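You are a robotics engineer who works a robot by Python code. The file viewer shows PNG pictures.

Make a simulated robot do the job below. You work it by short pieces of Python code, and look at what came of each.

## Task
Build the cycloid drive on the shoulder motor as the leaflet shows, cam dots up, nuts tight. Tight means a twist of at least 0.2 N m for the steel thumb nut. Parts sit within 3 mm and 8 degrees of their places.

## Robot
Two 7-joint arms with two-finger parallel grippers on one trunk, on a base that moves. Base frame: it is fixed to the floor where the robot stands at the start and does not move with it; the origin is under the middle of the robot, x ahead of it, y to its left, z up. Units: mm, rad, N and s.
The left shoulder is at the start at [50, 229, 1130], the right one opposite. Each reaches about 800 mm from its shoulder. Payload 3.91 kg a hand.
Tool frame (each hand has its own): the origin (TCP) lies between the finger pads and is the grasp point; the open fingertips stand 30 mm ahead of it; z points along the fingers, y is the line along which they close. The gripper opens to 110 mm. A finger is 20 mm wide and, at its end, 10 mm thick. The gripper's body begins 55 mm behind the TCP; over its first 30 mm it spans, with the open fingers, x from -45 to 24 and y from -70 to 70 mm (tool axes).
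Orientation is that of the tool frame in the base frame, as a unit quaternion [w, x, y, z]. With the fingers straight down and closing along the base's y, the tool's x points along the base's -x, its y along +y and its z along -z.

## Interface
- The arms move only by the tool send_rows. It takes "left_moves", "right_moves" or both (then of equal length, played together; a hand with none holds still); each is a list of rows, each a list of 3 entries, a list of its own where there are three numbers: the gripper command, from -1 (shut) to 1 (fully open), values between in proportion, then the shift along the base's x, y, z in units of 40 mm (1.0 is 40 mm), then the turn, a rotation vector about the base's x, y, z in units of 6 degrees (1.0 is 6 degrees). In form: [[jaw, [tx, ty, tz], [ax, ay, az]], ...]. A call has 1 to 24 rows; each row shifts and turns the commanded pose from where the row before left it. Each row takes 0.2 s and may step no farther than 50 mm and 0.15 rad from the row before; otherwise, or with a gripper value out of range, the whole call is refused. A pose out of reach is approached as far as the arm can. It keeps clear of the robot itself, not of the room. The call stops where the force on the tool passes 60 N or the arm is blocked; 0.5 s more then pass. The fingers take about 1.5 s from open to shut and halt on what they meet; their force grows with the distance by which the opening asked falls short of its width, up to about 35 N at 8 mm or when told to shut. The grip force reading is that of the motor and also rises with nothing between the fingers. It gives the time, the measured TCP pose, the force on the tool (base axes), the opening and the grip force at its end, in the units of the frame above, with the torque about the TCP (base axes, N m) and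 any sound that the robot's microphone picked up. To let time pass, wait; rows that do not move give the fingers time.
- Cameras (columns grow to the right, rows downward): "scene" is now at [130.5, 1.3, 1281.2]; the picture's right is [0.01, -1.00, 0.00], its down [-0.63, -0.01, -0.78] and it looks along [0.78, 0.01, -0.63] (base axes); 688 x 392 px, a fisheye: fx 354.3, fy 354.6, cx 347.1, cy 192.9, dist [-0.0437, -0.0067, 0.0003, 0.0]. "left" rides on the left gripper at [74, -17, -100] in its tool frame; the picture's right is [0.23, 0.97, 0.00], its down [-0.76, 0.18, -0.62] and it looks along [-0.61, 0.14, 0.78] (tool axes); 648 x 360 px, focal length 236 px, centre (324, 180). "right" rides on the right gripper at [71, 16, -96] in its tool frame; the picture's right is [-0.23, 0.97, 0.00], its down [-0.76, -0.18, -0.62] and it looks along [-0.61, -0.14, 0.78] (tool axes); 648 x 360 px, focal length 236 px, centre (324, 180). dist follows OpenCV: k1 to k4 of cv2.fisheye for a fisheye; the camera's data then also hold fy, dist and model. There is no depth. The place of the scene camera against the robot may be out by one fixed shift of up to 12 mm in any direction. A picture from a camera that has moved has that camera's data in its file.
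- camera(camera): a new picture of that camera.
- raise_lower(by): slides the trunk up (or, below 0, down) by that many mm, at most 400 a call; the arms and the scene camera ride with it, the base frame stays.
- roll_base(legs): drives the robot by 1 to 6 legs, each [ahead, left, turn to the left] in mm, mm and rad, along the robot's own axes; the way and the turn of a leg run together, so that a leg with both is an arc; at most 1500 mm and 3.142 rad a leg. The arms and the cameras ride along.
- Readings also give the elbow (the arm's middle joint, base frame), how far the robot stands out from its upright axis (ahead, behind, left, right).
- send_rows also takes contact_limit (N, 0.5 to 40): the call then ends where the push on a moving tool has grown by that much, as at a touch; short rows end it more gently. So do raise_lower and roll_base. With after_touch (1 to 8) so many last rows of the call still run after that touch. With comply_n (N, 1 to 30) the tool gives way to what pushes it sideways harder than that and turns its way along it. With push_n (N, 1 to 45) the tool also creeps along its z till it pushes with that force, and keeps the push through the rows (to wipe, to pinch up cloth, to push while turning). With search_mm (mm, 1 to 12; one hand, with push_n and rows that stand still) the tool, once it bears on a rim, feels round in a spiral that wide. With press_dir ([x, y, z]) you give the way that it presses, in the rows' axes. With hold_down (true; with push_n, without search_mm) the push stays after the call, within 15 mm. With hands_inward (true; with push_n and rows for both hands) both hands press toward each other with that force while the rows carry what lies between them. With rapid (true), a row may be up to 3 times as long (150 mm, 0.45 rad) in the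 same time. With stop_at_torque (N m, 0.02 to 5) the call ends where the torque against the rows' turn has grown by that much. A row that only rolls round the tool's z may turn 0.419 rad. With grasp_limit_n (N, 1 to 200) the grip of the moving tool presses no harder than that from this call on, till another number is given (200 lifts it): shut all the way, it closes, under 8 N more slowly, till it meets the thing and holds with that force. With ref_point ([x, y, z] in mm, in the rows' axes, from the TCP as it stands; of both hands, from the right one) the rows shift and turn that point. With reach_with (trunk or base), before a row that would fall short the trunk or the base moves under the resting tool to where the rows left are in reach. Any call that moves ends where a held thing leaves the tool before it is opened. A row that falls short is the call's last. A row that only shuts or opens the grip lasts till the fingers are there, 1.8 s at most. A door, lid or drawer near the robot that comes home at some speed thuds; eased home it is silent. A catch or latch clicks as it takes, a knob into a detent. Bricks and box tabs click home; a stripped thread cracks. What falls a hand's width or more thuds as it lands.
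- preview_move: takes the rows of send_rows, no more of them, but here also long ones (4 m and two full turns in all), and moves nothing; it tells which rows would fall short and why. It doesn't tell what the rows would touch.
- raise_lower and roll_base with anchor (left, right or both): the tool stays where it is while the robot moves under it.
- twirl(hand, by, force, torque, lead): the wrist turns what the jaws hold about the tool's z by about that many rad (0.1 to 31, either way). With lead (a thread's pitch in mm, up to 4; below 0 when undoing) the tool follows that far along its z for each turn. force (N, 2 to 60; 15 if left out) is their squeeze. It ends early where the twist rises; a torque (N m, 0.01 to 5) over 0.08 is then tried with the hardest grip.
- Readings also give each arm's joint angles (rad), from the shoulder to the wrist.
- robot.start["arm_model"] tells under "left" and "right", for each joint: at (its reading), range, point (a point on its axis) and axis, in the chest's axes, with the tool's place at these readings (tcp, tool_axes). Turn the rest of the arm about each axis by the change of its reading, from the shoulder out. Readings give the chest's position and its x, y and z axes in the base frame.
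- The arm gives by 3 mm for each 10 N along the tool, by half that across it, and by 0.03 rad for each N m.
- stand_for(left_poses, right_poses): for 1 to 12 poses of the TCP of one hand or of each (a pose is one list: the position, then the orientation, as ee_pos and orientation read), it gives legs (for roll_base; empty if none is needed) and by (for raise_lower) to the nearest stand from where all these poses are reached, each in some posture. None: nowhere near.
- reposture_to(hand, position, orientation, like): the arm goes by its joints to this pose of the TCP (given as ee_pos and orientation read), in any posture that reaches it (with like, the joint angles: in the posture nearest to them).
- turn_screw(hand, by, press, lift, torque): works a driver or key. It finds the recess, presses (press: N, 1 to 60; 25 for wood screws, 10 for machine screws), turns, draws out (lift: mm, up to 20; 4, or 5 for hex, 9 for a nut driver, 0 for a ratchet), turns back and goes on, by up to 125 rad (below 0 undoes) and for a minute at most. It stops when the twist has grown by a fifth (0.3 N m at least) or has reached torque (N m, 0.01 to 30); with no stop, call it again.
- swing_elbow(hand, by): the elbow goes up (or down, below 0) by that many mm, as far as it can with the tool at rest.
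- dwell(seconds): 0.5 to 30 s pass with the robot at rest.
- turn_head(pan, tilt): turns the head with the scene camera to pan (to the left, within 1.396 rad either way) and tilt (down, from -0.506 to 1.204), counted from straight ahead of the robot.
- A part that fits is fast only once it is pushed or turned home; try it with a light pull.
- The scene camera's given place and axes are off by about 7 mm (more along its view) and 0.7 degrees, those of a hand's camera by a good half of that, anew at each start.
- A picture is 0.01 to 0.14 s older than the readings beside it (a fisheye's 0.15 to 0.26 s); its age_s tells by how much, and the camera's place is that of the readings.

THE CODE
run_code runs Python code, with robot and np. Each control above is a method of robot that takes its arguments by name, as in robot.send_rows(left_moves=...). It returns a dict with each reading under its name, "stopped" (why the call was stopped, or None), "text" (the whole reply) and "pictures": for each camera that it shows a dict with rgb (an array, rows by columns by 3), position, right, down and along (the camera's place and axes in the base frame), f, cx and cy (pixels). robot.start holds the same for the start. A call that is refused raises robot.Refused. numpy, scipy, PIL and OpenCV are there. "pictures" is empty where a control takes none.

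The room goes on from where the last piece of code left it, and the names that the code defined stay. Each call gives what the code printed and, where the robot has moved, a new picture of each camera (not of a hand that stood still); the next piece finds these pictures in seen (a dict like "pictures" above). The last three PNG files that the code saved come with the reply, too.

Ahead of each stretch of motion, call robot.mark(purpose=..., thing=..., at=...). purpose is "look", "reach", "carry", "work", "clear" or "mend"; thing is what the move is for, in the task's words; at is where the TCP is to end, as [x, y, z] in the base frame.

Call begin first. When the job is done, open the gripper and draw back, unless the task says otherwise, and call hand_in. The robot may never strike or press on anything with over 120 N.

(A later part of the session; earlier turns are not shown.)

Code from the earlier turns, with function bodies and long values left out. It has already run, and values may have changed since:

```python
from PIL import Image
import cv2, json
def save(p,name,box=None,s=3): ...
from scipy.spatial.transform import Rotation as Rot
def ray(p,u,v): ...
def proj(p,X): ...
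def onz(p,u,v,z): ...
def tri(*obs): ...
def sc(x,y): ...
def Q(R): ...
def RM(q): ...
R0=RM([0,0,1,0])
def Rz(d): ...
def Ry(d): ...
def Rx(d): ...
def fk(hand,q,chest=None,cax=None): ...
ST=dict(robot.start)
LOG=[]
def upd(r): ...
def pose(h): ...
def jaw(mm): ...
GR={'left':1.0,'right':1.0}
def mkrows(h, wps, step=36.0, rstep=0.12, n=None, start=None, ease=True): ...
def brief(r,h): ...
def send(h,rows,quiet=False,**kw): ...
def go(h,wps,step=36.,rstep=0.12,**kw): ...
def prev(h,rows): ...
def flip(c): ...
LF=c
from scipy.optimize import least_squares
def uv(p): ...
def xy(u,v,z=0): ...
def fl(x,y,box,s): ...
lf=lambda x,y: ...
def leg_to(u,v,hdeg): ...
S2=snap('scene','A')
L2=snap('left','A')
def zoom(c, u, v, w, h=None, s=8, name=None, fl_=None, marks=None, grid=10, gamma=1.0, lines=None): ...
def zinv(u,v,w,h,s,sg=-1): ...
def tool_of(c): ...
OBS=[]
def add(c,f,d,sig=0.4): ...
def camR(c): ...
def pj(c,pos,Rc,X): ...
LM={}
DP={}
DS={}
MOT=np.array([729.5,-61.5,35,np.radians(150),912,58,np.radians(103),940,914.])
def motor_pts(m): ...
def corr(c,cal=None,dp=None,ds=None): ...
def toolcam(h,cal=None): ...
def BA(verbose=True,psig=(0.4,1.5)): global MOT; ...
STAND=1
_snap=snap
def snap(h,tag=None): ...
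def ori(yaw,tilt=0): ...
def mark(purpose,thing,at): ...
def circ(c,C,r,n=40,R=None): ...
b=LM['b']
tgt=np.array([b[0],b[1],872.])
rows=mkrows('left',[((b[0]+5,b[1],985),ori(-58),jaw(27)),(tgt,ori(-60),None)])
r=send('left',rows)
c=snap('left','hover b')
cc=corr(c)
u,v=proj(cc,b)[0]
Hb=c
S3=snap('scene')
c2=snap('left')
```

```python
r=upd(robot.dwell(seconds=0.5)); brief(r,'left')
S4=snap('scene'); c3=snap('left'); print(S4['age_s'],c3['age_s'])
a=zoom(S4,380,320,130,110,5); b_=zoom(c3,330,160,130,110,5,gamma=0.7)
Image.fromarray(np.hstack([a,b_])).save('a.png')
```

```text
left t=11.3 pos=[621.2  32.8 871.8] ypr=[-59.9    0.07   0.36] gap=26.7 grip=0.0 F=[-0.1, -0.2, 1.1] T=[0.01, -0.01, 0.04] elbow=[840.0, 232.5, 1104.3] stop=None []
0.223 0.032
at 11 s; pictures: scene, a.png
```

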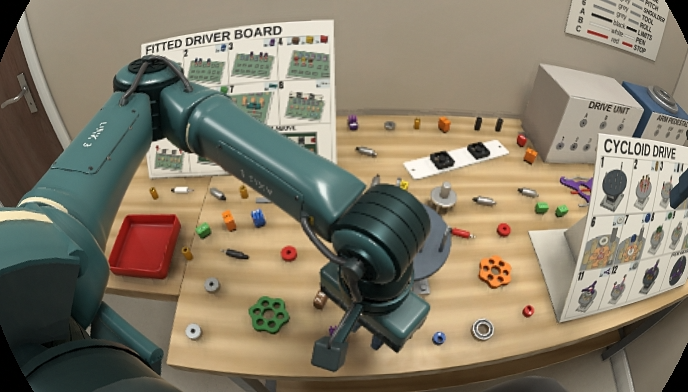

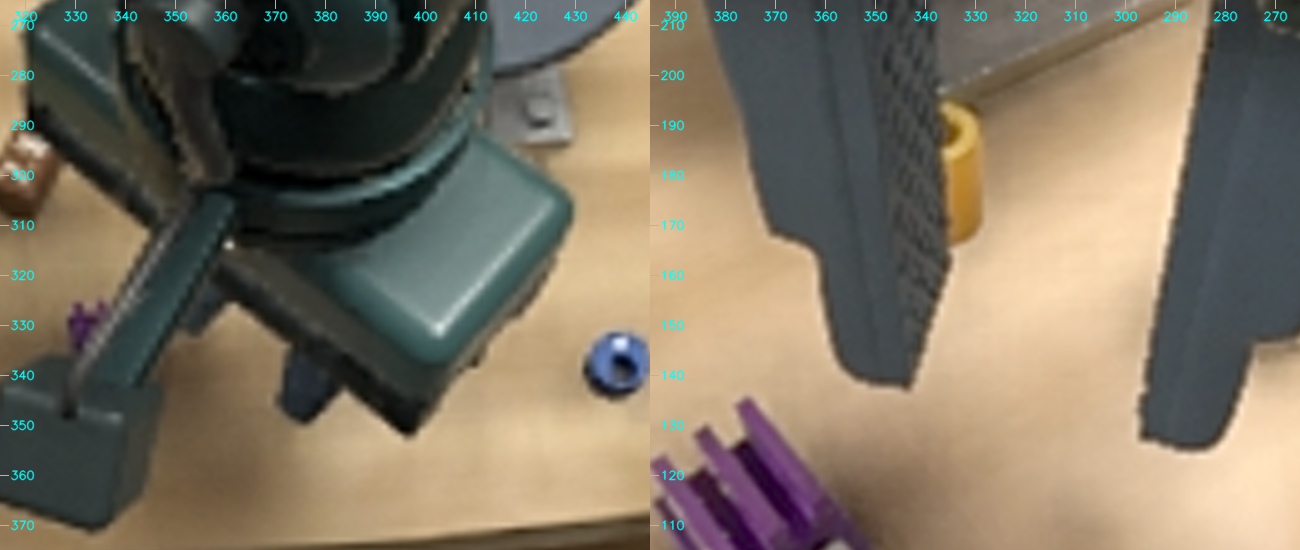

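```python
add(c2,zinv(330,150,300,190,5),dict(a=(205,233)),0.3)
add(c2,zinv(330,150,300,190,5),{'F+n':(686,539),'F+f':(726,405),'F-n':(915,586)},0.6)
ims=[zoom(c2,514,194,50,50,8),zoom(c2,556,258,50,50,8),zoom(c2,626,243,50,50,8),zoom(c2,337,181,50,50,8,gamma=0.7)]
Image.fromarray(np.hstack(ims)).save('a.png')
# plate rim from the earlier overhead picture
def sample(c,pts):
    g=c['rgb'].astype(np.float32); pts=np.asarray(pts,np.float32).reshape(-1,1,2)
    return cv2.remap(g,pts[...,0],pts[...,1],cv2.INTER_CUBIC,borderMode=cv2.BORDER_REPLICATE).reshape(-1,3)
cc2=corr(L2,dp=DP[L2['id']])
zoom(L2,280,62,130,125,6,'b.png',lines=[circ(cc2,[MOT[0],MOT[1],887],72,80)],marks=proj(cc2,[v-[0,0,v[2]-887] for v in motor_pts(MOT).values()]))
```

```text
at 11 s; pictures: a.png, b.png
```

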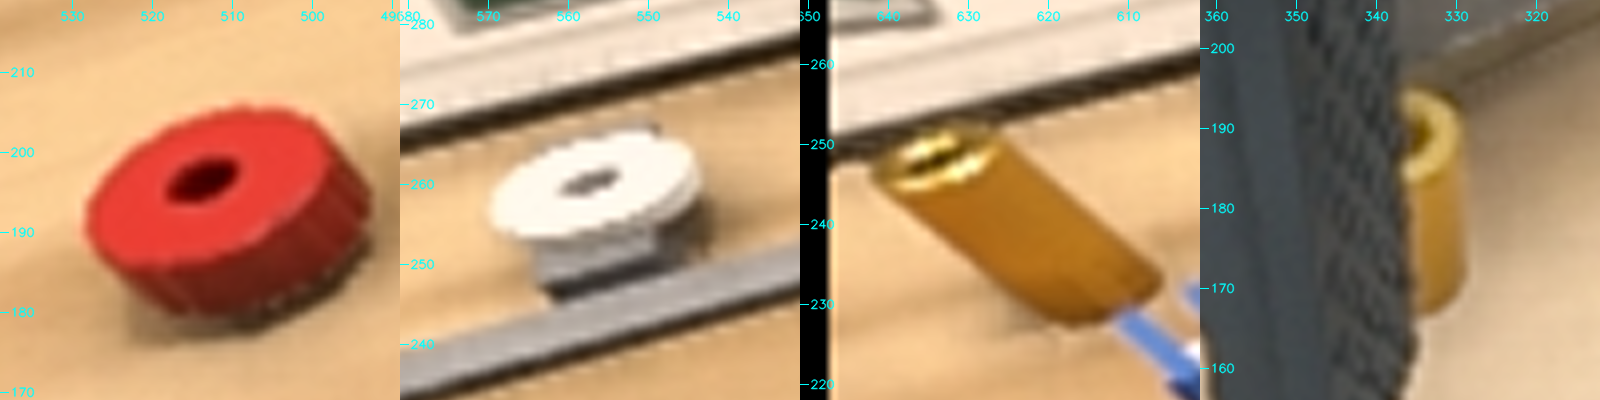

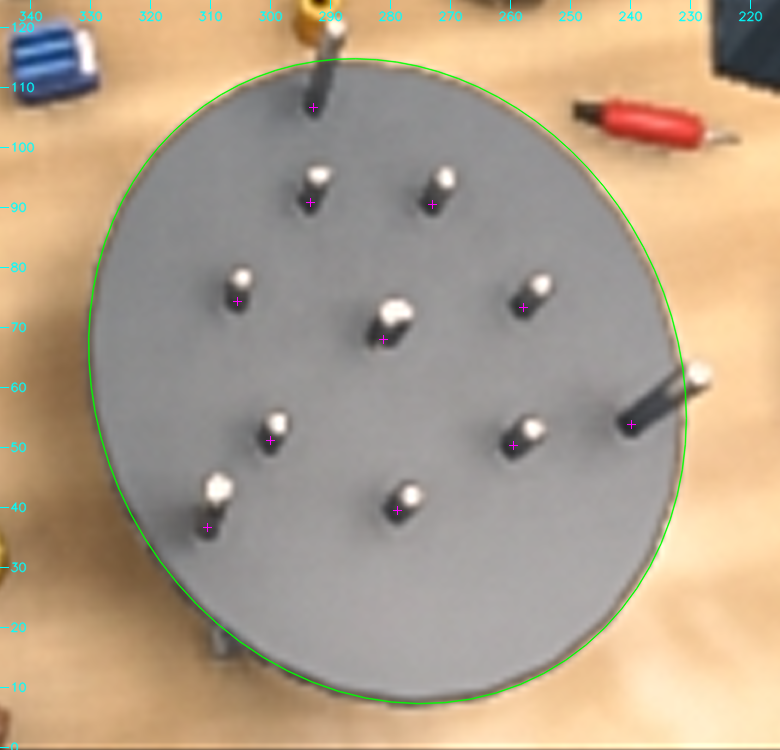

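```python
add(c2,zinv(514,194,50,50,8),dict(red1=(203,180)),0.3)
add(c2,zinv(556,258,50,50,8),dict(washer=(190,182)),0.4)
add(c2,zinv(626,243,50,50,8),dict(e=(137,158)),0.4)
BA()
cc=corr(c2,dp=DP[c2['id']]); ZR=np.mean([LM[k][2] for k in 'acdeg']); print('roller top',[LM[k][2] for k in 'acdeg'])
b=onz(cc,336.0,189.3,ZR); print(b,np.hypot(*(b[:2]-MOT[:2])), onz(cc,*zinv(330,150,300,190,5)(238,318),797))
yaw=np.degrees(np.arctan2(MOT[1]-b[1],MOT[0]-b[0])); Rg=ori(yaw,30); print(yaw)
def tipgrasp(C,R,h,beyond=3.):
    # TCP so that the fingertip centre is at height h and 'beyond' mm past the axis through C
    z=R[:,2]; hd=np.array([z[0],z[1],0]); nh=np.linalg.norm(hd); hd=hd/nh if nh>0.05 else hd*0
    return np.array([C[0],C[1],h])+hd*beyond-30*z
g=tipgrasp(b,Rg,ZR-11); pre=g-Rg[:,2]*36
print(g,pre)
rows=mkrows('left',[(pre,Rg,jaw(27))]); print(len(rows),prev('left',rows))
mark('reach','brass roller',g)
r=send('left',rows)
c=snap('left','pre b'); cc=corr(c)
u,v=proj(cc,b)[0]
zoom(c,u,v,110,100,7,'a.png',lines=[circ(cc,b,6),circ(cc,b-[0,0,22],6)],gamma=0.7)
```

```text
rms 0.3071864233961017 worst [(5, 's2', array([ 0.2, -1.6])), (5, 's3', array([ 0.5, -1.6])), (3, 'F+n', array([ 1.4, -0.3])), (10, 'F+f', array([-0.2, -1.2]))]
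left [ 3.85 -0.91 -1.57 -4.38  2.1  -3.58] +- [0.44 0.61 1.2  2.55 2.68 2.18]
right [ -2.06  -4.99 -10.79  -5.78   6.51  -4.02] +- [1.65 1.63 1.7  2.55 2.97 2.43]
scene [-9.1  -2.22 -1.02 -2.21 -4.06  0.15] +- [1.53 1.69 1.54 3.16 3.57 3.04]
motor [726.65 -50.27  36.08 152.33 910.12  59.23 105.22 940.33 912.65] +- [0.95 0.8  0.17 0.   1.59 0.27 0.   1.55 1.65]
stands {0: array([-2.98, -0.21, -1.28])} finger [ 9.69  0.87 29.88]
roller top [np.float64(822.795624368339), np.float64(824.4618870621136), np.float64(824.8491332961723), np.float64(823.0138877617495), np.float64(822.880937700496)]
[666.01   4.18 823.6 ] 81.50766282952007 [743.41  58.88 797.  ]
-41.92323826424521
[657.08  12.2  838.58] [643.69  24.23 869.76]
7 every row is in reach
left t=13.2 pos=[643.8  22.2 870. ] ypr=[-43.05 -28.26   0.32] gap=26.7 grip=0.1 F=[0.7, -0.2, 0.7] T=[0.01, 0.01, 0.03] elbow=[836.2, 226.1, 1091.4] stop=None []
at 13 s; pictures: scene, left, a.png
```

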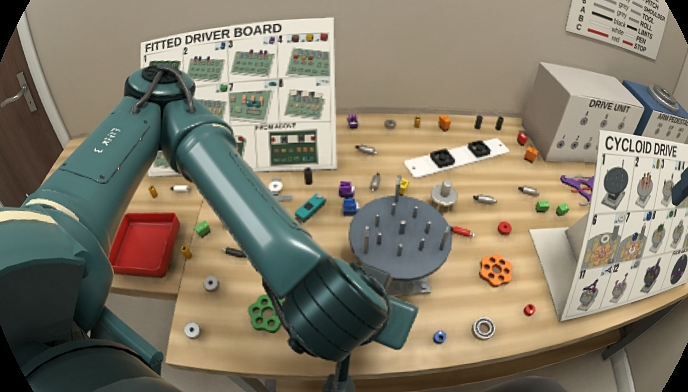

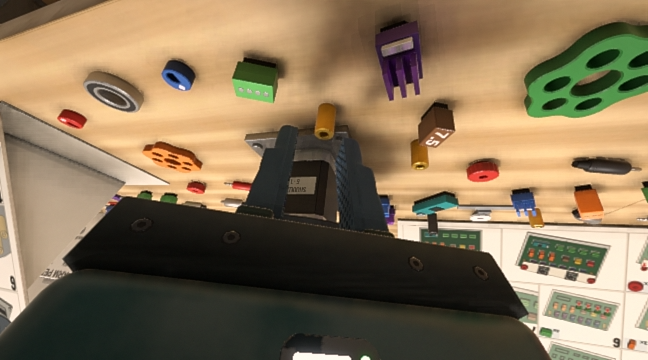

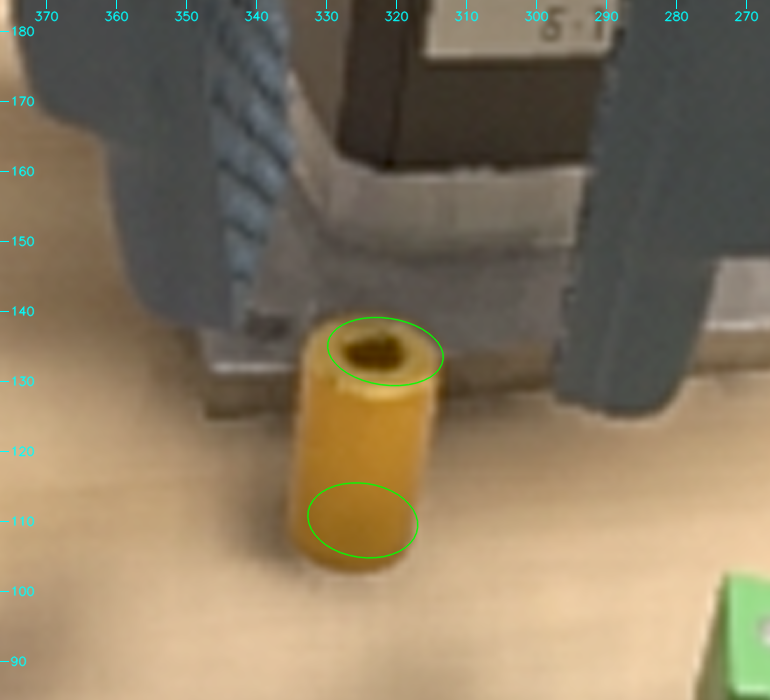

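```python
Pb=c
from scipy.spatial import ConvexHull
from scipy.ndimage import gaussian_filter1d
def fingermask(c,pad=2):
    m=np.zeros((360,648),np.uint8)
    if c['hand']=='scene': return np.zeros((392,688),np.uint8)
    tc=toolcam(c['hand']); g=c['gap']/2+0.5
    for sg in(1,-1):
        for (z0,z1,t,w) in((30.3,3,10.5,9.8),(8,-60,17,11.5)):
            q=proj(tc,[[x,sg*y,z] for x in(-w,w) for y in(g,g+t) for z in(z0,z1)])
            cv2.fillConvexPoly(m,np.round(q[ConvexHull(q).vertices]).astype(np.int32),1)
    body=[[0,330],[64,262],[124,196],[488,245],[530,315],[648,360],[0,360]] if c['hand']=='left' else [[90,360],[120,308],[156,250],[482,204],[523,264],[600,360]]
    cv2.fillPoly(m,[np.array(body,np.int32)],1)
    return cv2.dilate(m,np.ones((2*pad+1,2*pad+1),np.uint8))
def cylpts(o,C,r,h,ax=None,n=14,parts='stb'):
    # outline points of a cylinder (top centre C) seen from o: returns points and tangents
    ax=np.array([0,0,1.]) if ax is None else ax; d=o-C; d=d-ax*(d@ax); D=np.linalg.norm(d); e1=d/D; e2=np.cross(ax,e1)
    a0=np.arccos(min(r/D,1.0)); X=[];T=[]
    def arc(aa,z,rr=r):
        for a in aa: X.append(C+ax*z+rr*(np.cos(a)*e1+np.sin(a)*e2)); T.append(-np.sin(a)*e1+np.cos(a)*e2)
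    if 't' in parts: arc(np.linspace(a0+.15,2*np.pi-a0-.15,n),0)
    if 'T' in parts: arc(np.linspace(-a0+.3,a0-.3,n),0)
    if 'b' in parts: arc(np.linspace(-a0+.15,a0-.15,n),-h)
    if 's' in parts:
        for sg in(1,-1):
            for z in np.linspace(-h*.1,-h*.9,n): X.append(C+ax*z+r*(np.cos(a0)*e1+sg*np.sin(a0)*e2)); T.append(ax*sg)
    return np.array(X),np.array(T)
def edges(c,cc,X,T,rad,mask=None,thr=6):
    q=proj(cc,X); t=proj(cc,X+T*0.1)-q; t/=np.linalg.norm(t,axis=1)[:,None]+1e-12; nn=np.stack([t[:,1],-t[:,0]],1)
    ss=np.arange(-rad-1,rad+1.01,0.125)
    pr=sum(sample(c,(q[:,None]+ss[None,:,None]*nn[:,None]+k*t[:,None]).reshape(-1,2)).reshape(len(q),len(ss),3) for k in(-.7,0,.7))/3
    g=np.linalg.norm(gaussian_filter1d(pr,3,axis=1,order=1),axis=2)*8; g[:,:8]=0; g[:,-8:]=0
    j=(g*np.exp(-0.5*(ss/(rad*1.3))**2)).argmax(1); j=np.array([max(k-3,0)+g[i,max(k-3,0):k+4].argmax() for i,k in enumerate(j)])
    gm=g[np.arange(len(q)),j]; E=q+ss[j][:,None]*nn; ok=(gm>thr)&(j>9)&(j<len(ss)-10)
    Hh,Ww=c['rgb'].shape[:2]; ok&=(q[:,0]>2)&(q[:,0]<Ww-3)&(q[:,1]>2)&(q[:,1]<Hh-3)
    if mask is not None: ok&=mask[np.clip(np.round(q[:,1]).astype(int),0,Hh-1),np.clip(np.round(q[:,0]).astype(int),0,Ww-1)]==0
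    return E,nn,ok
def fitmodel(views,model,x0,sig,rads=(3,2,1.5,1.2),thr=6,prior=None):
    # views: list of (pic,cam,mask); model(x,cam)->(X,T); sig: prior sigmas
    x0=np.array(x0,float); x=x0.copy(); sig=np.array(sig,float); xp=x0 if prior is None else np.array(prior,float)
    for rad in rads:
        D=[edges(c,cc,*model(x,cc),rad,m,thr) for c,cc,m in views]
        def res(y): return np.concatenate([(np.sum((proj(cc,model(y,cc)[0])-E)*nn,1)[ok])/0.3 for (c,cc,m),(E,nn,ok) in zip(views,D)]+[(y-xp)/sig])
        so=least_squares(res,x,loss='cauchy',f_scale=1.5,x_scale=np.minimum(sig,1)); x=so.x
    rr=res(x)[:-len(x)]*0.3; sd=np.sqrt(np.diag(np.linalg.pinv(so.jac.T@so.jac)))
    fitmodel.E=[E[ok] for E,nn,ok in D]
    return x,sd,(len(rr),round(float(np.median(np.abs(rr))),2))
def view(c,dp=True): return (c,corr(c,dp=DP.get(c['id']) if dp else None,ds=DS.get(c['stand'])),fingermask(c))
mod=lambda x,cc: cylpts(cc['position'],x[:3],x[3],x[4])
x,sd,q=fitmodel([view(c2),view(Pb)],mod,[*LM['a'],7,23],[3,3,3,1,2]); print('a',x,sd,q)
xb,sd,q=fitmodel([view(c2),view(Pb)],mod,[666.5,5,823.6,7,23],[3,3,3,1,2]); print('b',xb,sd,q)
cc=view(Pb)[1]; u,v=proj(cc,xb[:3]-[0,0,11])[0]
zoom(Pb,u,v,70,60,9,'a.png',marks=fitmodel.E[1],lines=[circ(cc,xb[:3],xb[3]),circ(cc,xb[:3]-[0,0,xb[4]],xb[3])],gamma=0.7)
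print(ST['left_joint angles'],tool_of(Pb)[0],Rot.from_matrix(tool_of(Pb)[1]@R0.T).as_euler('ZYX',degrees=True))
```

```text
a [740.03  57.05 821.63   6.87  23.35] [0.37 0.08 0.28 0.05 0.16] (107, 0.18)
b [667.39   4.8  822.34   6.96  22.96] [0.43 0.32 0.41 0.06 0.19] (76, 0.16)
[1.445, 0.557, -1.911, 2.512, -2.419, 1.618, -1.168] [642.96  20.57 869.  ] [-43.06 -28.12   0.18]
at 13 s; pictures: a.png
```

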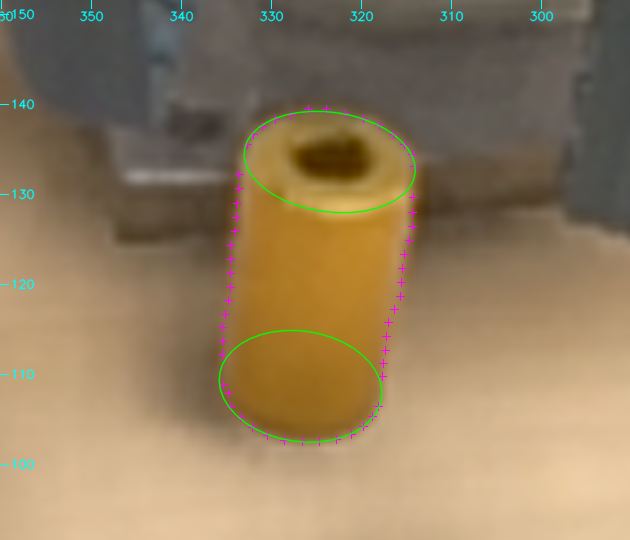

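```python
for c in LOG:
    if c['hand']=='left' and 'tcp' in c: print(c['id'],c['position'],c['R'].T@(c['position']-c['tcp']),Rot.from_matrix(c['R'].T@tool_of(c)[1]).as_rotvec()*1000)
print(seen['left']['position'])
def shift(h,d,R=None,j=None,step=30.,**kw):
    p,R_=pose(h); return go(h,[(p+np.array(d,float),R,j)],step=step,**kw)
def grip(h,j,**kw): return send(h,[[j,[0,0,0],[0,0,0]]],**kw)
p,R=tool_of(Pb); g=tipgrasp(xb[:3],R,xb[2]-11.5,3.0); print(g,g-p)
shift('left',g-p,step=18)
c=snap('left','at b'); p,R=tool_of(c); print('tool',p,'roller in tool',R.T@(xb[:3]-[0,0,11.5]-p))
cc=corr(c); u,v=proj(cc,xb[:3]-[0,0,11])[0]
zoom(c,u,v,110,80,6,'a.png',lines=[circ(cc,xb[:3],7),circ(cc,xb[:3]-[0,0,23],7)],gamma=0.7)
```

```text
3 [ 676.    40.9 1260.4] [  73.97  -17.37 -100.1 ] [0.71 1.71 1.37]
8 [567.8  86.9 970.8] [ 73.3  -18.35 -99.02] [ 1.15 -3.14  1.03]
10 [567.8  86.9 970.8] [ 73.3  -18.35 -99.02] [ 1.15 -3.14  1.03]
12 [568.   87.2 971.3] [ 73.87 -18.13 -99.52] [ 1.25 -3.46  1.12]
13 [549.7  84.3 922.2] [ 73.19 -18.3  -98.71] [2.6  2.44 0.16]
[549.7  84.3 922.2]
[659.2   12.35 837.3 ] [ 16.24  -8.22 -31.7 ]
left t=14.3 pos=[659.5  14.6 838.5] ypr=[-42.99 -28.13   0.26] gap=26.7 grip=0.1 F=[-0.7, -0.1, 0.2] T=[0.0, 0.0, 0.03] elbow=[839.3, 235.5, 1075.5] stop=None []
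tool [660.24  14.72 838.59] roller in tool [ 2.54 -2.49 30.12]
at 14 s; pictures: scene, left, a.png
```

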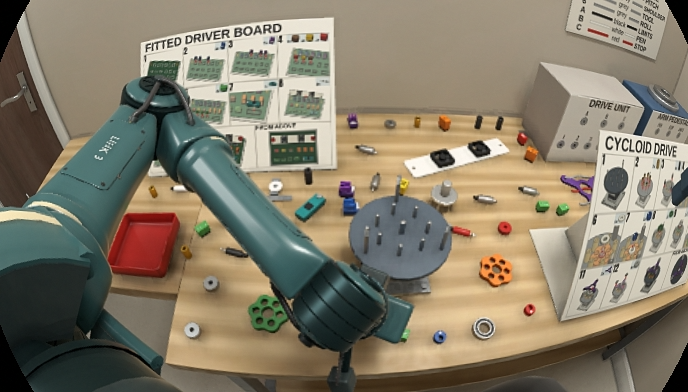

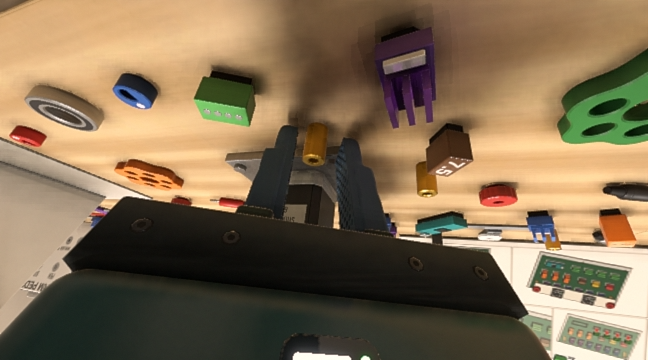

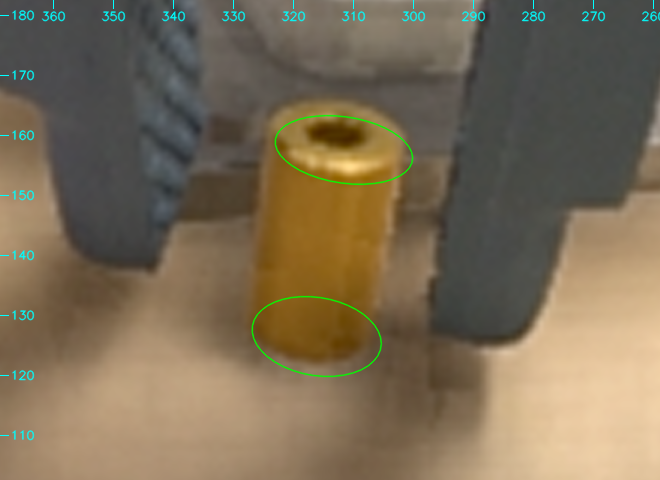

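```python
Ab=c
r=grip('left',-1)
c=snap('left','held b'); Hb1=c
def fitheld(c,r,h,x0,R,sig=(3,0.7,3,0.06,0.02),parts='stb',show=None,rads=(3,2,1.5,1.2)):
    # cylinder top centre in the tool frame and lean of its axis (about tool y, x) from the vertical of tool orientation R
    tc=toolcam(c['hand']); up0=R.T@np.array([0,0,1.])
    axf=lambda x: Rot.from_rotvec([x[4],x[3],0]).as_matrix()@up0
    x,sd,q=fitmodel([(c,tc,fingermask(c,1))],lambda x,cc:cylpts(cc['position'],x[:3],r,h,axf(x),parts=parts),[*x0,0,0],sig,rads=rads)
    ax=axf(x); print('held top',x[:3],'lean deg',np.degrees(x[3:]),'sd',sd[:3],np.degrees(sd[3:]),q)
    Ra=Rot.align_vectors([ax],[[0,0,1]])[0].as_matrix()
    u,v=proj(tc,x[:3]-ax*h/2)[0]
    im=zoom(c,u,v,70,70,7,marks=fitmodel.E[0],lines=[circ(tc,x[:3],r,R=Ra),circ(tc,x[:3]-ax*h,r,R=Ra)],gamma=0.7)
    return x[:3],ax,im
p,R=tool_of(c); x0=R.T@(xb[:3]-p); x0[1]=0; print(x0)
top,ax,im=fitheld(c,7,23,x0,R); Image.fromarray(im).save('a.png')
```

```text
left t=15.1 pos=[660.4  15.3 838.8] ypr=[-42.62 -28.46  -0.34] gap=12.5 grip=34.5 F=[-0.2, 0.7, 0.9] T=[-0.02, -0.01, 0.01] elbow=[839.0, 240.0, 1075.9] stop=None []
[-4.57  0.   20.72]
held top [-3.47 -0.04 19.87] lean deg [ 0.25 -0.06] sd [0.81 0.3  0.92] [2.5  0.96] (18, 0.11)
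at 15 s; pictures: scene, left, a.png
```

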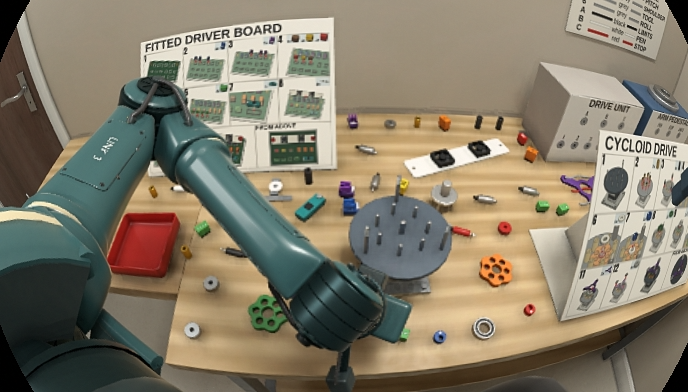

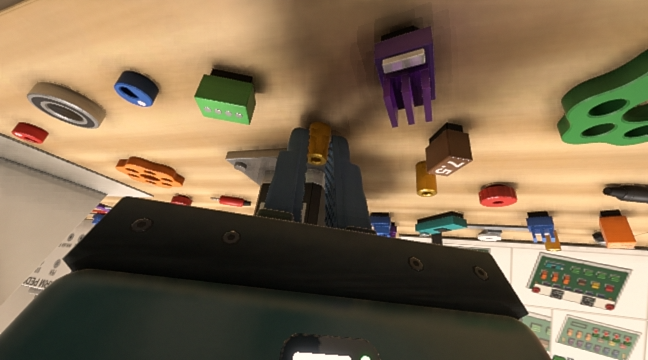

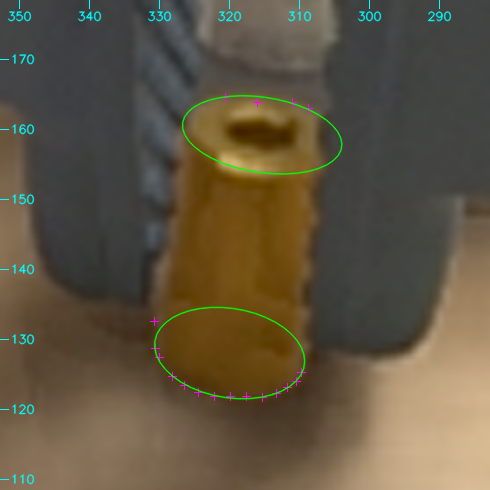

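```python
def shoulder(h='left'): return np.array(ST['chest position'])+np.array(ST['chest axes']).T@np.array([50,229 if h=='left' else -229,0])
def wd(p,R,h='left'): return round(float(np.linalg.norm(np.array(p)-190*R[:,2]-shoulder(h))))
HELD=dict(top=top,ax=ax,h=23,r=7); HELD['bot']=top-ax*23
def tcp_for(Xb,R,pt=None): return np.array(Xb,float)-R@(HELD['bot'] if pt is None else pt)
p,R=pose('left'); Rp=ori(-15,28.3)
pin=motor_pts(MOT)['p1']; b0=p+R@HELD['bot']
wps=[(tcp_for(b0+[-14,2,22],ori(-33,28.3)),ori(-33,28.3)),(tcp_for([648,-6,905],Rp),Rp),(tcp_for([668,-20,921],Rp),Rp),(tcp_for(pin+[0,0,7],Rp),Rp)]
print([wd(*w) for w in wps])
mark('carry','brass roller',tcp_for(pin-[0,0,20],Rp))
go('left',wps,step=26)
c=snap('left','over p1'); cc=corr(c); mp=motor_pts(MOT)
u,v=proj(cc,mp['shaft'])[0]
zoom(c,u,v-10,260,130,6,'a.png',marks=proj(cc,list(mp.values())),gamma=0.8)
```

```text
[245, 265, 280, 298]
left t=17.9 pos=[680.  -31.5 955.6] ypr=[-15.4  -28.11   0.42] gap=12.5 grip=34.6 F=[0.3, 0.1, 0.0] T=[0.03, 0.02, -0.02] elbow=[821.1, 175.3, 1194.1] stop=None []
at 18 s; pictures: scene, left, a.png
```

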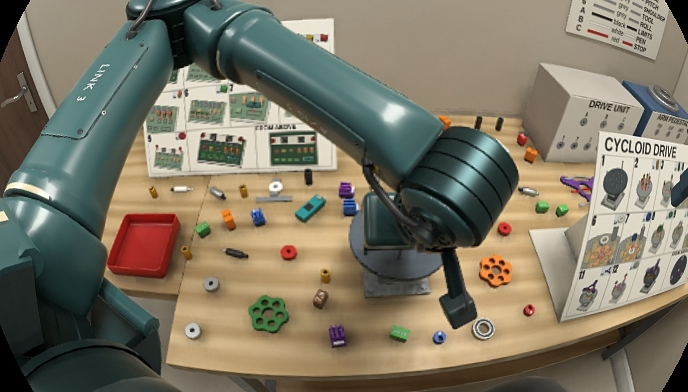

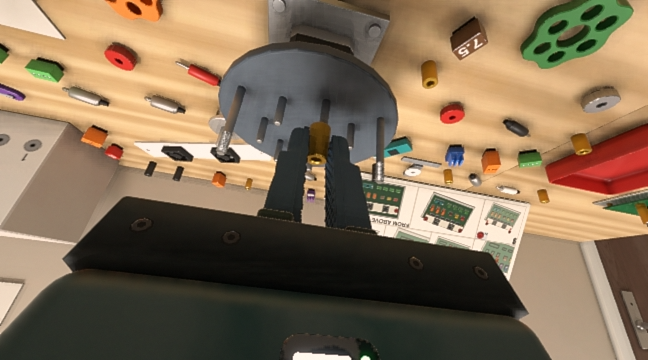

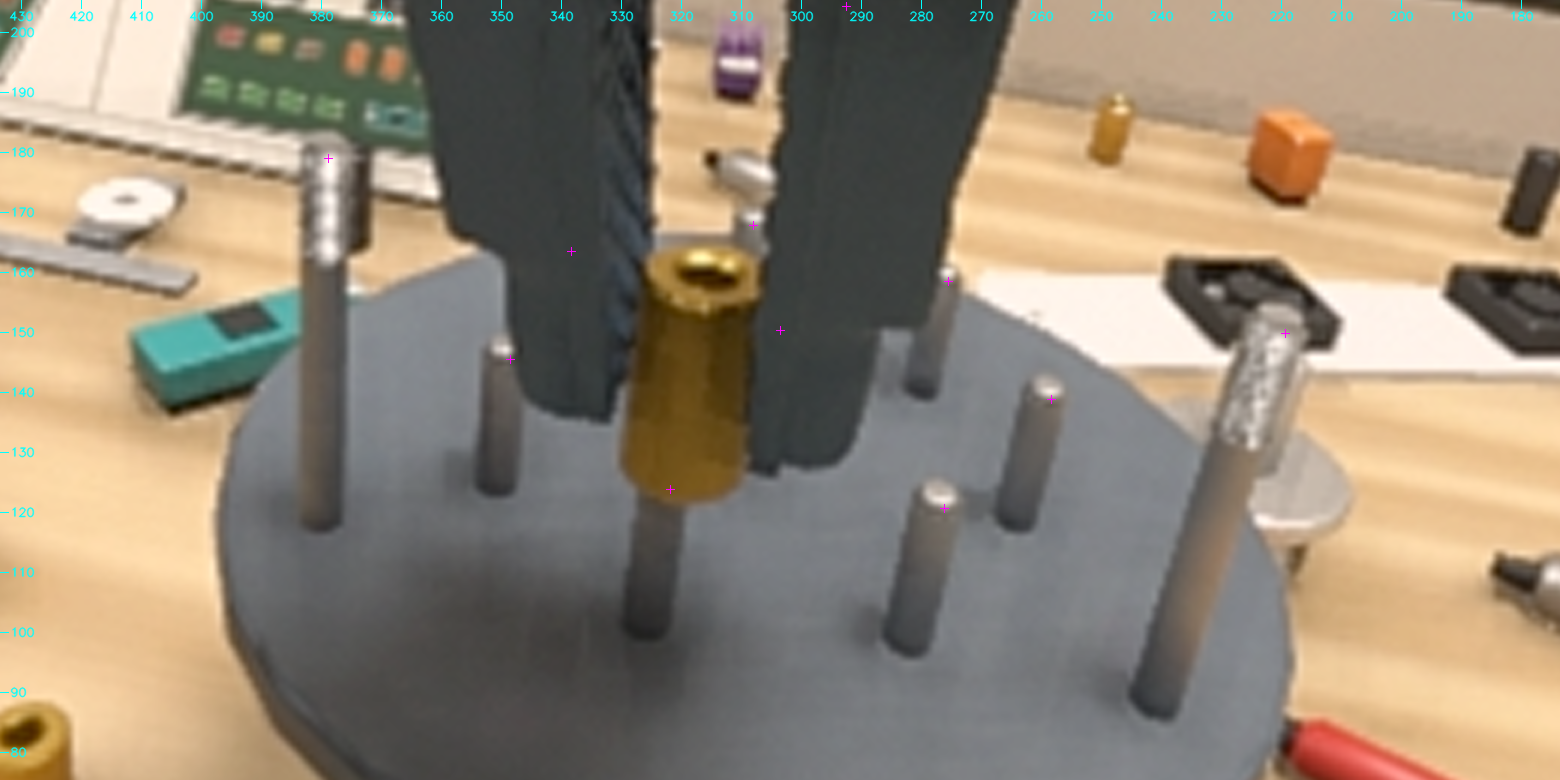

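```python
O1=c; f=zinv(u,v-10,260,130,6)
add(O1,f,dict(s1=(328,147),s2=(1282,318),p2=(939,492),p3=(1047,385),p4=(949,273),p7=(501,347),p5=(753,219)),0.4)
add(O1,f,dict(washer=(125,199),f=(1118,102),sp2=(1543,155),a=(25,731)),0.5)
OBS[:]=[o for o in OBS if o[1]!='b']
BA(psig=(0.7,2.5))
# motor shape: x,y,zplate,phase,ringR,pinr,pinh,sphase,sR,sr,sh,plateR
MS=np.array([MOT[0],MOT[1],MOT[4]-20,MOT[3],MOT[2],2.5,20,MOT[6],MOT[5],2.5,50,71.])
def pinxy(m,i): a=m[3]+(i-1)*2*np.pi/7; return np.array([m[0]+m[4]*np.cos(a),m[1]+m[4]*np.sin(a),m[2]])
def studxy(m,i): a=m[7]+(i-1)*2*np.pi/3; return np.array([m[0]+m[8]*np.cos(a),m[1]+m[8]*np.sin(a),m[2]])
ROLL={}; SPAC={}; Z=np.array([0,0,1.])
def motor_model(m,o,rim=True,skip=()):
    X=[];T=[]
    for i in range(1,8):
        if 'p%d'%i in skip: continue
        a=cylpts(o,pinxy(m,i)+Z*23,7,23,n=7) if i in ROLL else cylpts(o,pinxy(m,i)+Z*m[6],m[5],m[6],n=5)
        X.append(a[0]);T.append(a[1])
    for i in range(1,4):
        if 's%d'%i in skip: continue
        a=cylpts(o,studxy(m,i)+Z*SPH,SPR,SPH,n=7) if i in SPAC else cylpts(o,studxy(m,i)+Z*35,m[9],35,n=6,parts='sb')
        X.append(a[0]);T.append(a[1])
    if rim:
        a=cylpts(o,np.array([m[0],m[1],m[2]]),m[11],5,n=30,parts='t' if np.hypot(*(o[:2]-m[:2]))>m[11]+5 else 'tT'); X.append(a[0]);T.append(a[1])
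    return np.concatenate(X),np.concatenate(T)
def heldmask(c,top,ax,r,h,pad=2):
    m=fingermask(c,pad); tc=toolcam(c['hand']); Ra=Rot.align_vectors([ax],[[0,0,1]])[0].as_matrix()
    q=np.r_[circ(tc,top,r+1,R=Ra),circ(tc,top-ax*h,r+1,R=Ra)]; cv2.fillConvexPoly(m,np.round(q[ConvexHull(q).vertices]).astype(np.int32),1); return m
V1=(O1,view(O1)[1],heldmask(O1,top,ax,7,23))
x,sd,q=fitmodel([V1,view(L2),view(LF)],lambda m,cc:motor_model(m,cc['position']),MS,[2,2,3,.02,1,.5,3,.02,1,.5,.01,2],thr=3)
print(x,np.degrees(x[[3,7]]),sd,q); MS=x
zoom(O1,u,v-10,260,130,6,'a.png',marks=fitmodel.E[0],gamma=0.8)
p,R=tool_of(O1); top,ax,im=fitheld(O1,7,23,top,R); Image.fromarray(im).save('b.png')
```

```text
rms 0.3139510242774741 worst [(5, 's2', array([ 0.2, -1.6])), (5, 's3', array([ 0.5, -1.6])), (16, 'p7', array([-1.2, -0. ])), (3, 'F+n', array([ 1.3, -0.4])), (3, 'F+f', array([-1.2,  0.2])), (10, 'F+f', array([-0.1, -1.2]))]
left [ 3.7  -1.05 -1.99 -5.62  3.17 -2.77] +- [0.46 0.61 1.03 2.54 2.77 2.19]
right [ -1.14  -4.13 -11.13  -5.79   6.33  -4.22] +- [1.65 1.5  1.65 2.71 3.13 2.71]
scene [-9.1  -2.73 -0.92 -1.59 -4.2  -0.14] +- [1.81 1.78 1.85 4.01 4.33 3.98]
motor [726.95 -49.92  36.02 152.24 911.26  59.16 105.26 941.37 913.76] +- [0.94 0.66 0.16 0.   1.13 0.25 0.   1.08 1.24]
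stands {0: array([-2.54, -0.41, -1.35])} finger [ 9.73  0.94 29.87]
[727.02 -49.63 890.03   2.66  36.12   2.86  18.51   1.84  59.08   2.73  50.    71.46] [152.35 105.25] [0.03 0.02 0.06 0.   0.03 0.02 0.13 0.   0.04 0.03 0.01 0.07] (544, 0.18)
held top [-4.55  0.55 23.36] lean deg [-1.68 -0.27] sd [1.03 0.34 1.1 ] [2.83 1.03] (20, 0.07)
at 18 s; pictures: a.png, b.png
```

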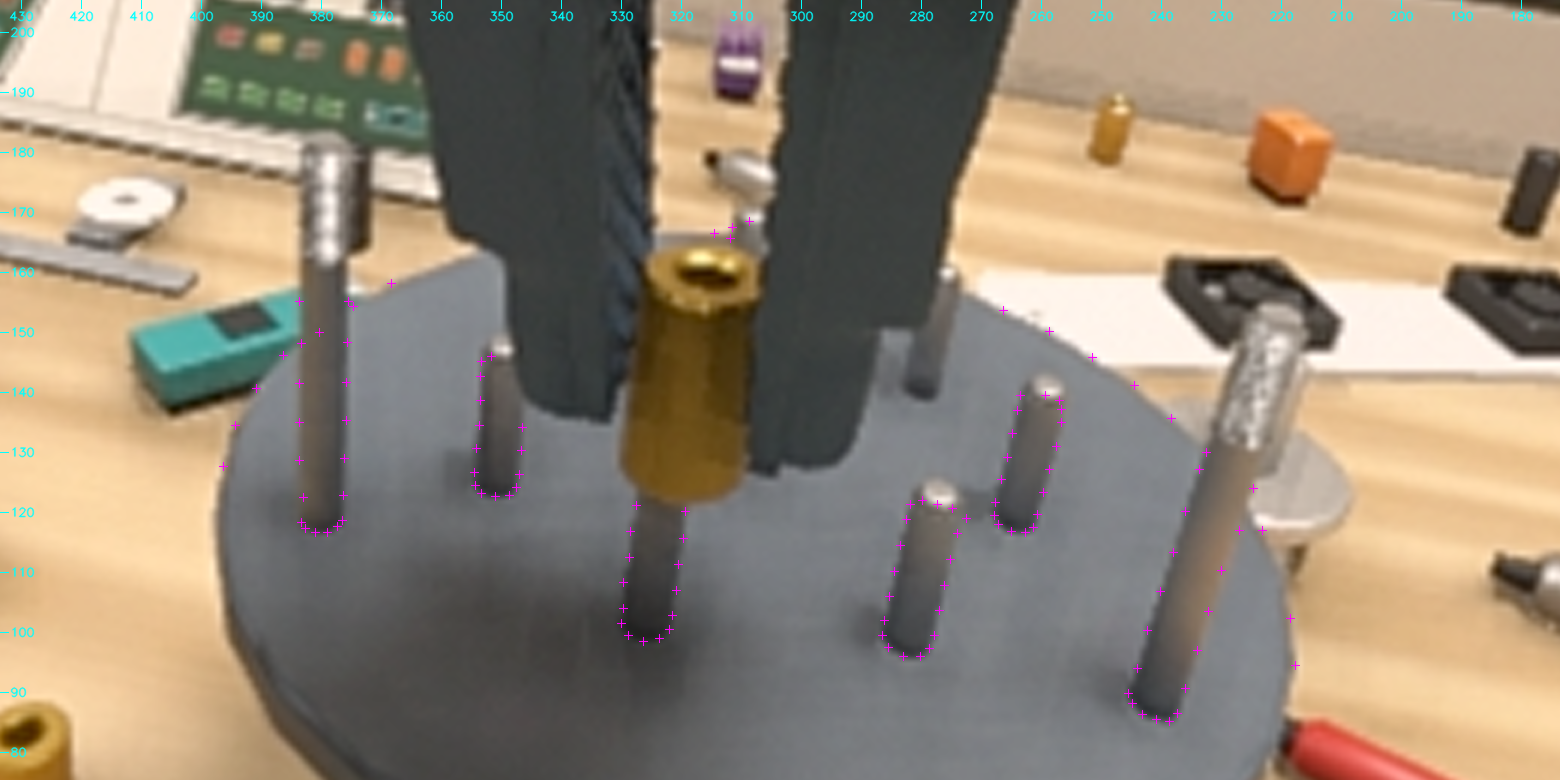

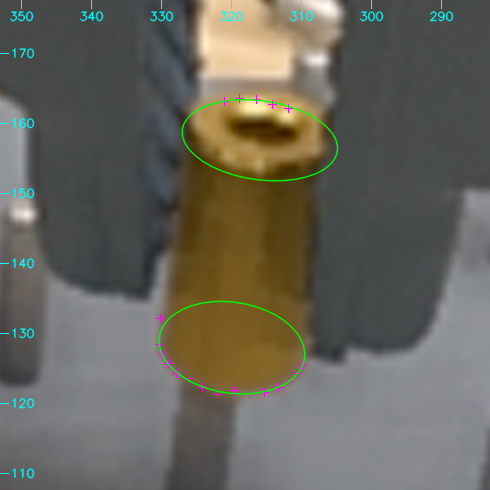

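```python
MS[6]=21.0
def posed(cc,d):
    Rc=np.stack([cc['right'],cc['down'],cc['along']],1); return pj(cc,cc['position']+d[:3],Rot.from_rotvec(d[3:]/1000).as_matrix()@Rc,None)
def tool_from_cam(cc,h='left'):
    tc=toolcam(h); Rt=np.stack([tc['right'],tc['down'],tc['along']],1); Rc=np.stack([cc['right'],cc['down'],cc['along']],1)
    R=Rc@Rt.T; return cc['position']-R@tc['position'],R
def refine(c,objs,mask=None,sig=(0.9,2.5),thr=4,rads=(3,2,1.5,1.2)):
    # refine the picture's pose against known outlines; objs(o)->(X,T)
    cc=corr(c,ds=DS.get(c['stand'])); d=np.zeros(6); mask=fingermask(c) if mask is None else mask; sg=np.array([sig[0]]*3+[sig[1]]*3)
    for rad in rads:
        c1=posed(cc,d); X,T=objs(c1['position']); E,nn,ok=edges(c,c1,X,T,rad,mask,thr)
        res=lambda y: np.r_[np.sum((proj(posed(cc,y),X)-E)*nn,1)[ok]/0.5,y/sg]
        d=least_squares(res,d,loss='cauchy',f_scale=1.2).x
    refine.E=E[ok]; print('pose shift',d,'n',ok.sum(),'med',np.median(np.abs(res(d)[:-6]))*.5)
    return posed(cc,d)
xa,sd,q=fitmodel([view(c2),view(L2),(O1,V1[1],V1[2])],mod,[*LM['a'],7,23],[3,3,3,1,2]); print('a',xa,sd,q)
xr,sd,q=fitmodel([view(c2),view(L2),(O1,V1[1],V1[2])],mod,[*LM['red1'],12,10],[3,3,3,2,3]); print('red1',xr,sd,q)
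def known(o):
    a=[cylpts(o,x[:3],x[3],x[4]) for x in(xa,xr)]; return np.concatenate([k[0] for k in a]),np.concatenate([k[1] for k in a])
vs=[view(c2)]+[(c_,refine(c_,known),fingermask(c_)) for c_ in(Pb,Ab)]
xb,sd,q=fitmodel(vs,mod,xb,[3,3,3,1,2]); print('b',xb,sd,q)
for cc in (vs[2][1],refine(Hb1,known)):
    p,R=tool_from_cam(cc); print('top in tool',R.T@(xb[:3]-p),'bottom',R.T@(xb[:3]-Z*xb[4]-p))
cO=refine(O1,lambda o:motor_model(MS,o),V1[2]); pO,RO=tool_from_cam(cO); print(pO,O1['tcp'])
print('pin top in tool',RO.T@(pinxy(MS,1)+Z*21-pO), 'fit bottom',top-ax*23,HELD['bot'])
```

```text
a [739.14  57.72 823.21   6.79  23.11] [0.1  0.04 0.14 0.04 0.17] (162, 0.17)
red1 [798.99 103.83 812.4   12.74   8.37] [0.13 0.04 0.15 0.04 0.18] (168, 0.1)
pose shift [ 0.28  0.27  0.66 -0.02 -0.46  0.8 ] n 107 med 0.09732203644703638
pose shift [-0.21 -0.55 -0.23 -0.24  3.16  2.23] n 106 med 0.08411047478854508
b [667.03   5.73 823.78   6.91  22.93] [0.32 0.24 0.25 0.05 0.13] (128, 0.19)
pose shift [ 0.57 -1.82  0.42 -0.34  0.53  1.64] n 106 med 0.09504518323155448
top in tool [-2.99 -1.57 17.81] bottom [ 7.8  -1.61 38.04]
top in tool [-2.85 -1.88 18.59] bottom [ 8.06 -1.79 38.76]
pose shift [-0.51  0.09 -0.12 -1.72 -0.37  0.29] n 114 med 0.08347071440887815
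[679.13 -30.91 955.01] [680.  -31.5 955.6]
pin top in tool [ 6.88  2.13 46.25] fit bottom [ 5.73  0.51 43.94] [ 7.57  0.06 40.05]
at 18 s; pictures: none, as the robot has not moved
```

```python
HELD['bot']=np.array([7.8,0.0,39.4])
def row(d=(0,0,0),rv=(0,0,0),j=None,h='left'): return [GR[h] if j is None else j,[float(x)/40 for x in d],[float(x)/6 for x in rv]]
d=pinxy(MS,1)+Z*21-(pO+RO@HELD['bot']); print(d)
p0=pose('left')[0]
r=send('left',[row([d[0],d[1],d[2]+3]),row()]+[row([0,0,-2.5])]*4,contact_limit=4)
print(r['text'][:300]); print('moved',pose('left')[0]-p0)
c=snap('left'); zoom(c,315,130,130,90,6,'a.png',gamma=0.8)
```

```text
[ 4.48  1.   -5.59]
left t=19.4 pos=[685.  -29.  952.5] ypr=[-15.4  -28.11   0.42] gap=12.4 grip=35.0 F=[-1.0, 1.4, 0.0] T=[0.01, 0.0, -0.03] elbow=[820.3, 180.5, 1191.4] stop=stopped in row 5 (left hand): the force on the tool changed by as much as was asked; the commanded pose now lies on the row's line, as far along as the tool got []
time_s: 19.4
left_ee_pos: [685.0, -29.0, 952.5]
left_orientation: [0.241, 0.129, 0.961, -0.029]
left_wrist_force: [-1.0, 1.4, 0.0]
left_torque: [0.01, 0.0, -0.03]
left_finger_gap: 12.4
left_grip_force: 35.0
left_joint angles: [1.789, 0.405, -1.81, 2.25, -1.883, 1.646, -0.866]
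left_elbow: [820.3, 180
moved [ 5.   2.5 -3.1]
at 19 s; pictures: scene, left, a.png
```

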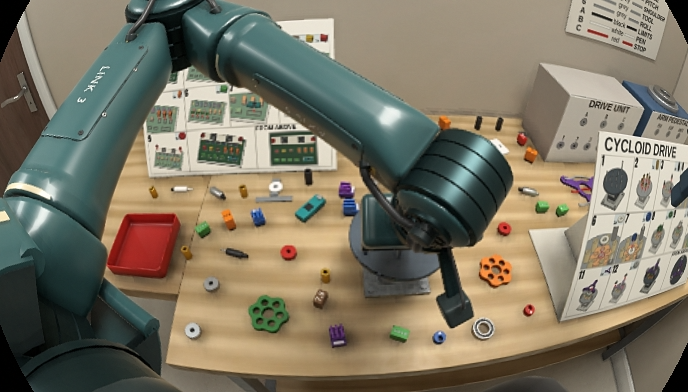

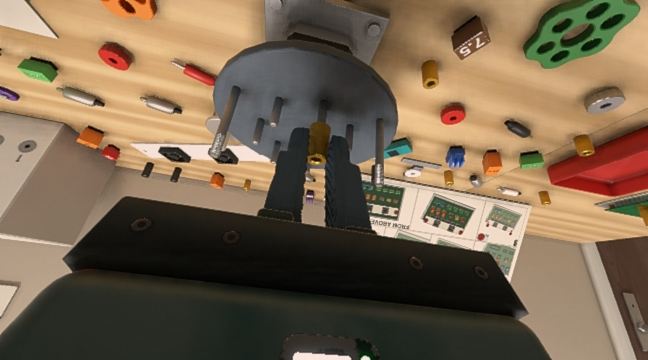

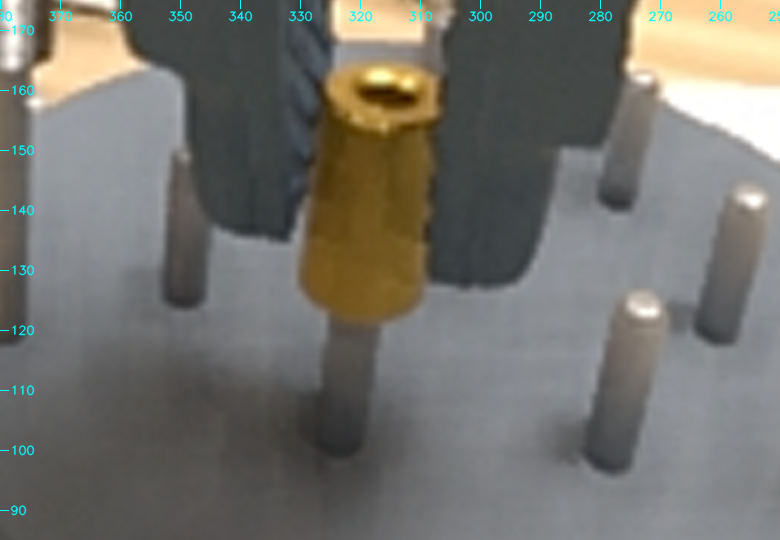

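```python
O2=c; m2=heldmask(O2,top,ax,7,23)
cO=refine(O2,lambda o:motor_model(MS,o),m2); p2,R2_=tool_from_cam(cO); print(p2-pO)
t2,a2,im=fitheld(O2,7,23,top,R2_)
tc=toolcam('left'); uvb=proj(tc,t2-a2*23)[0]; print(uvb, proj(tc,top-ax*23),proj(tc,HELD['bot']))
for z in(910,911,912,913): X=onz(cO,*uvb,z); print(z,X-pinxy(MS,1),R2_.T@(X-p2))
u,v=proj(cO,pinxy(MS,2)+Z*14)[0]
a=zoom(O2,u,v,36,42,12,marks=proj(cO,[pinxy(MS,2)+Z*z for z in(0,20,22,24)]),lines=[circ(cO,pinxy(MS,2)+Z*z,3) for z in(0,20)],gamma=.8)
Image.fromarray(np.hstack([a,np.pad(im,((0,14),(0,0),(0,0)))])).save('a.png')
```

```text
pose shift [-1.09  1.3  -0.36 -0.11 -1.31 -0.6 ] n 119 med 0.172199670323459
[ 4.12  0.88 -3.88]
held top [-7.61  0.93 30.19] lean deg [-0.75 -0.84] sd [0.94 0.4  1.03] [2.74 1.33] (23, 0.17)
[320.08 127.65] [[319.98 128.26]] [[319.84 128.44]]
910 [ 2.32 -0.43 19.97] [ 6.58  0.39 43.1 ]
911 [ 0.95 -0.22 20.97] [ 7.32  0.24 41.57]
912 [-0.41 -0.   21.97] [ 8.07  0.09 40.04]
913 [-1.78  0.21 22.97] [ 8.81 -0.06 38.51]
at 19 s; pictures: a.png
```

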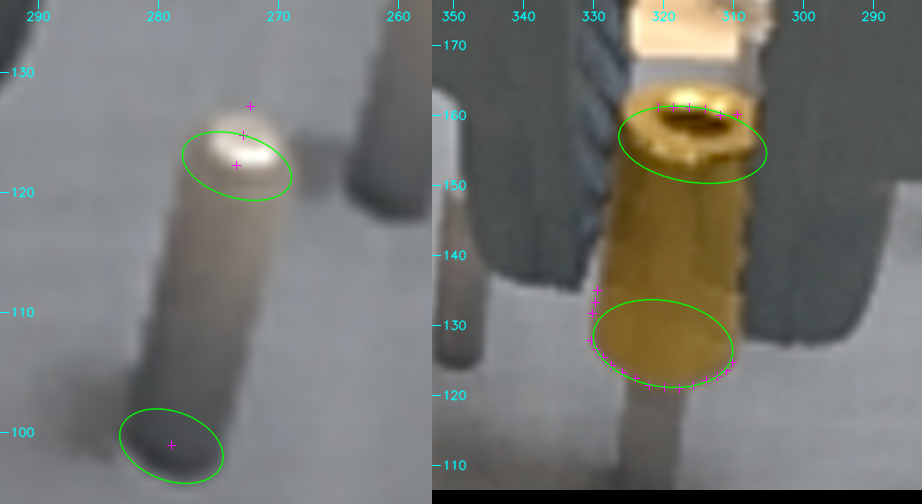

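```python
MS[6]=21.5; MS[5]=2.8
mark('work','brass roller',pose('left')[0]-[0,0,22])
p0=pose('left')[0]
r=send('left',[row()]*2,push_n=10,search_mm=3,press_dir=[0,0,-1])
print([l for l in r['text'].split('\n') if not l.startswith(('left_','right_','chest','head','trunk','stands','robot'))]); print('moved',pose('left')[0]-p0)
c=snap('left'); zoom(c,315,135,130,90,6,'a.png',gamma=0.8)
```

```text
left t=27.5 pos=[682.2 -30.2 930.6] ypr=[-15.73 -29.63   0.6 ] gap=12.4 grip=34.3 F=[3.8, 1.5, 1.2] T=[0.05, -0.1, 0.06] elbow=[817.1, 171.5, 1177.8] stop=stopped in row 2 (left hand): it sank and bears again, or is held from two sides; the commanded pose is now the measured one []
['time_s: 27.5', "left joints allow a turn about the tool's z of: [2.269, -4.014]", 'the left tool went since the first touch: [-1.1, 0.0, -0.2]', 'stopped in row 2 (left hand): it sank and bears again, or is held from two sides; the commanded pose is now the measured one']
moved [ -2.8  -1.2 -21.9]
at 28 s; pictures: scene, left, a.png
```

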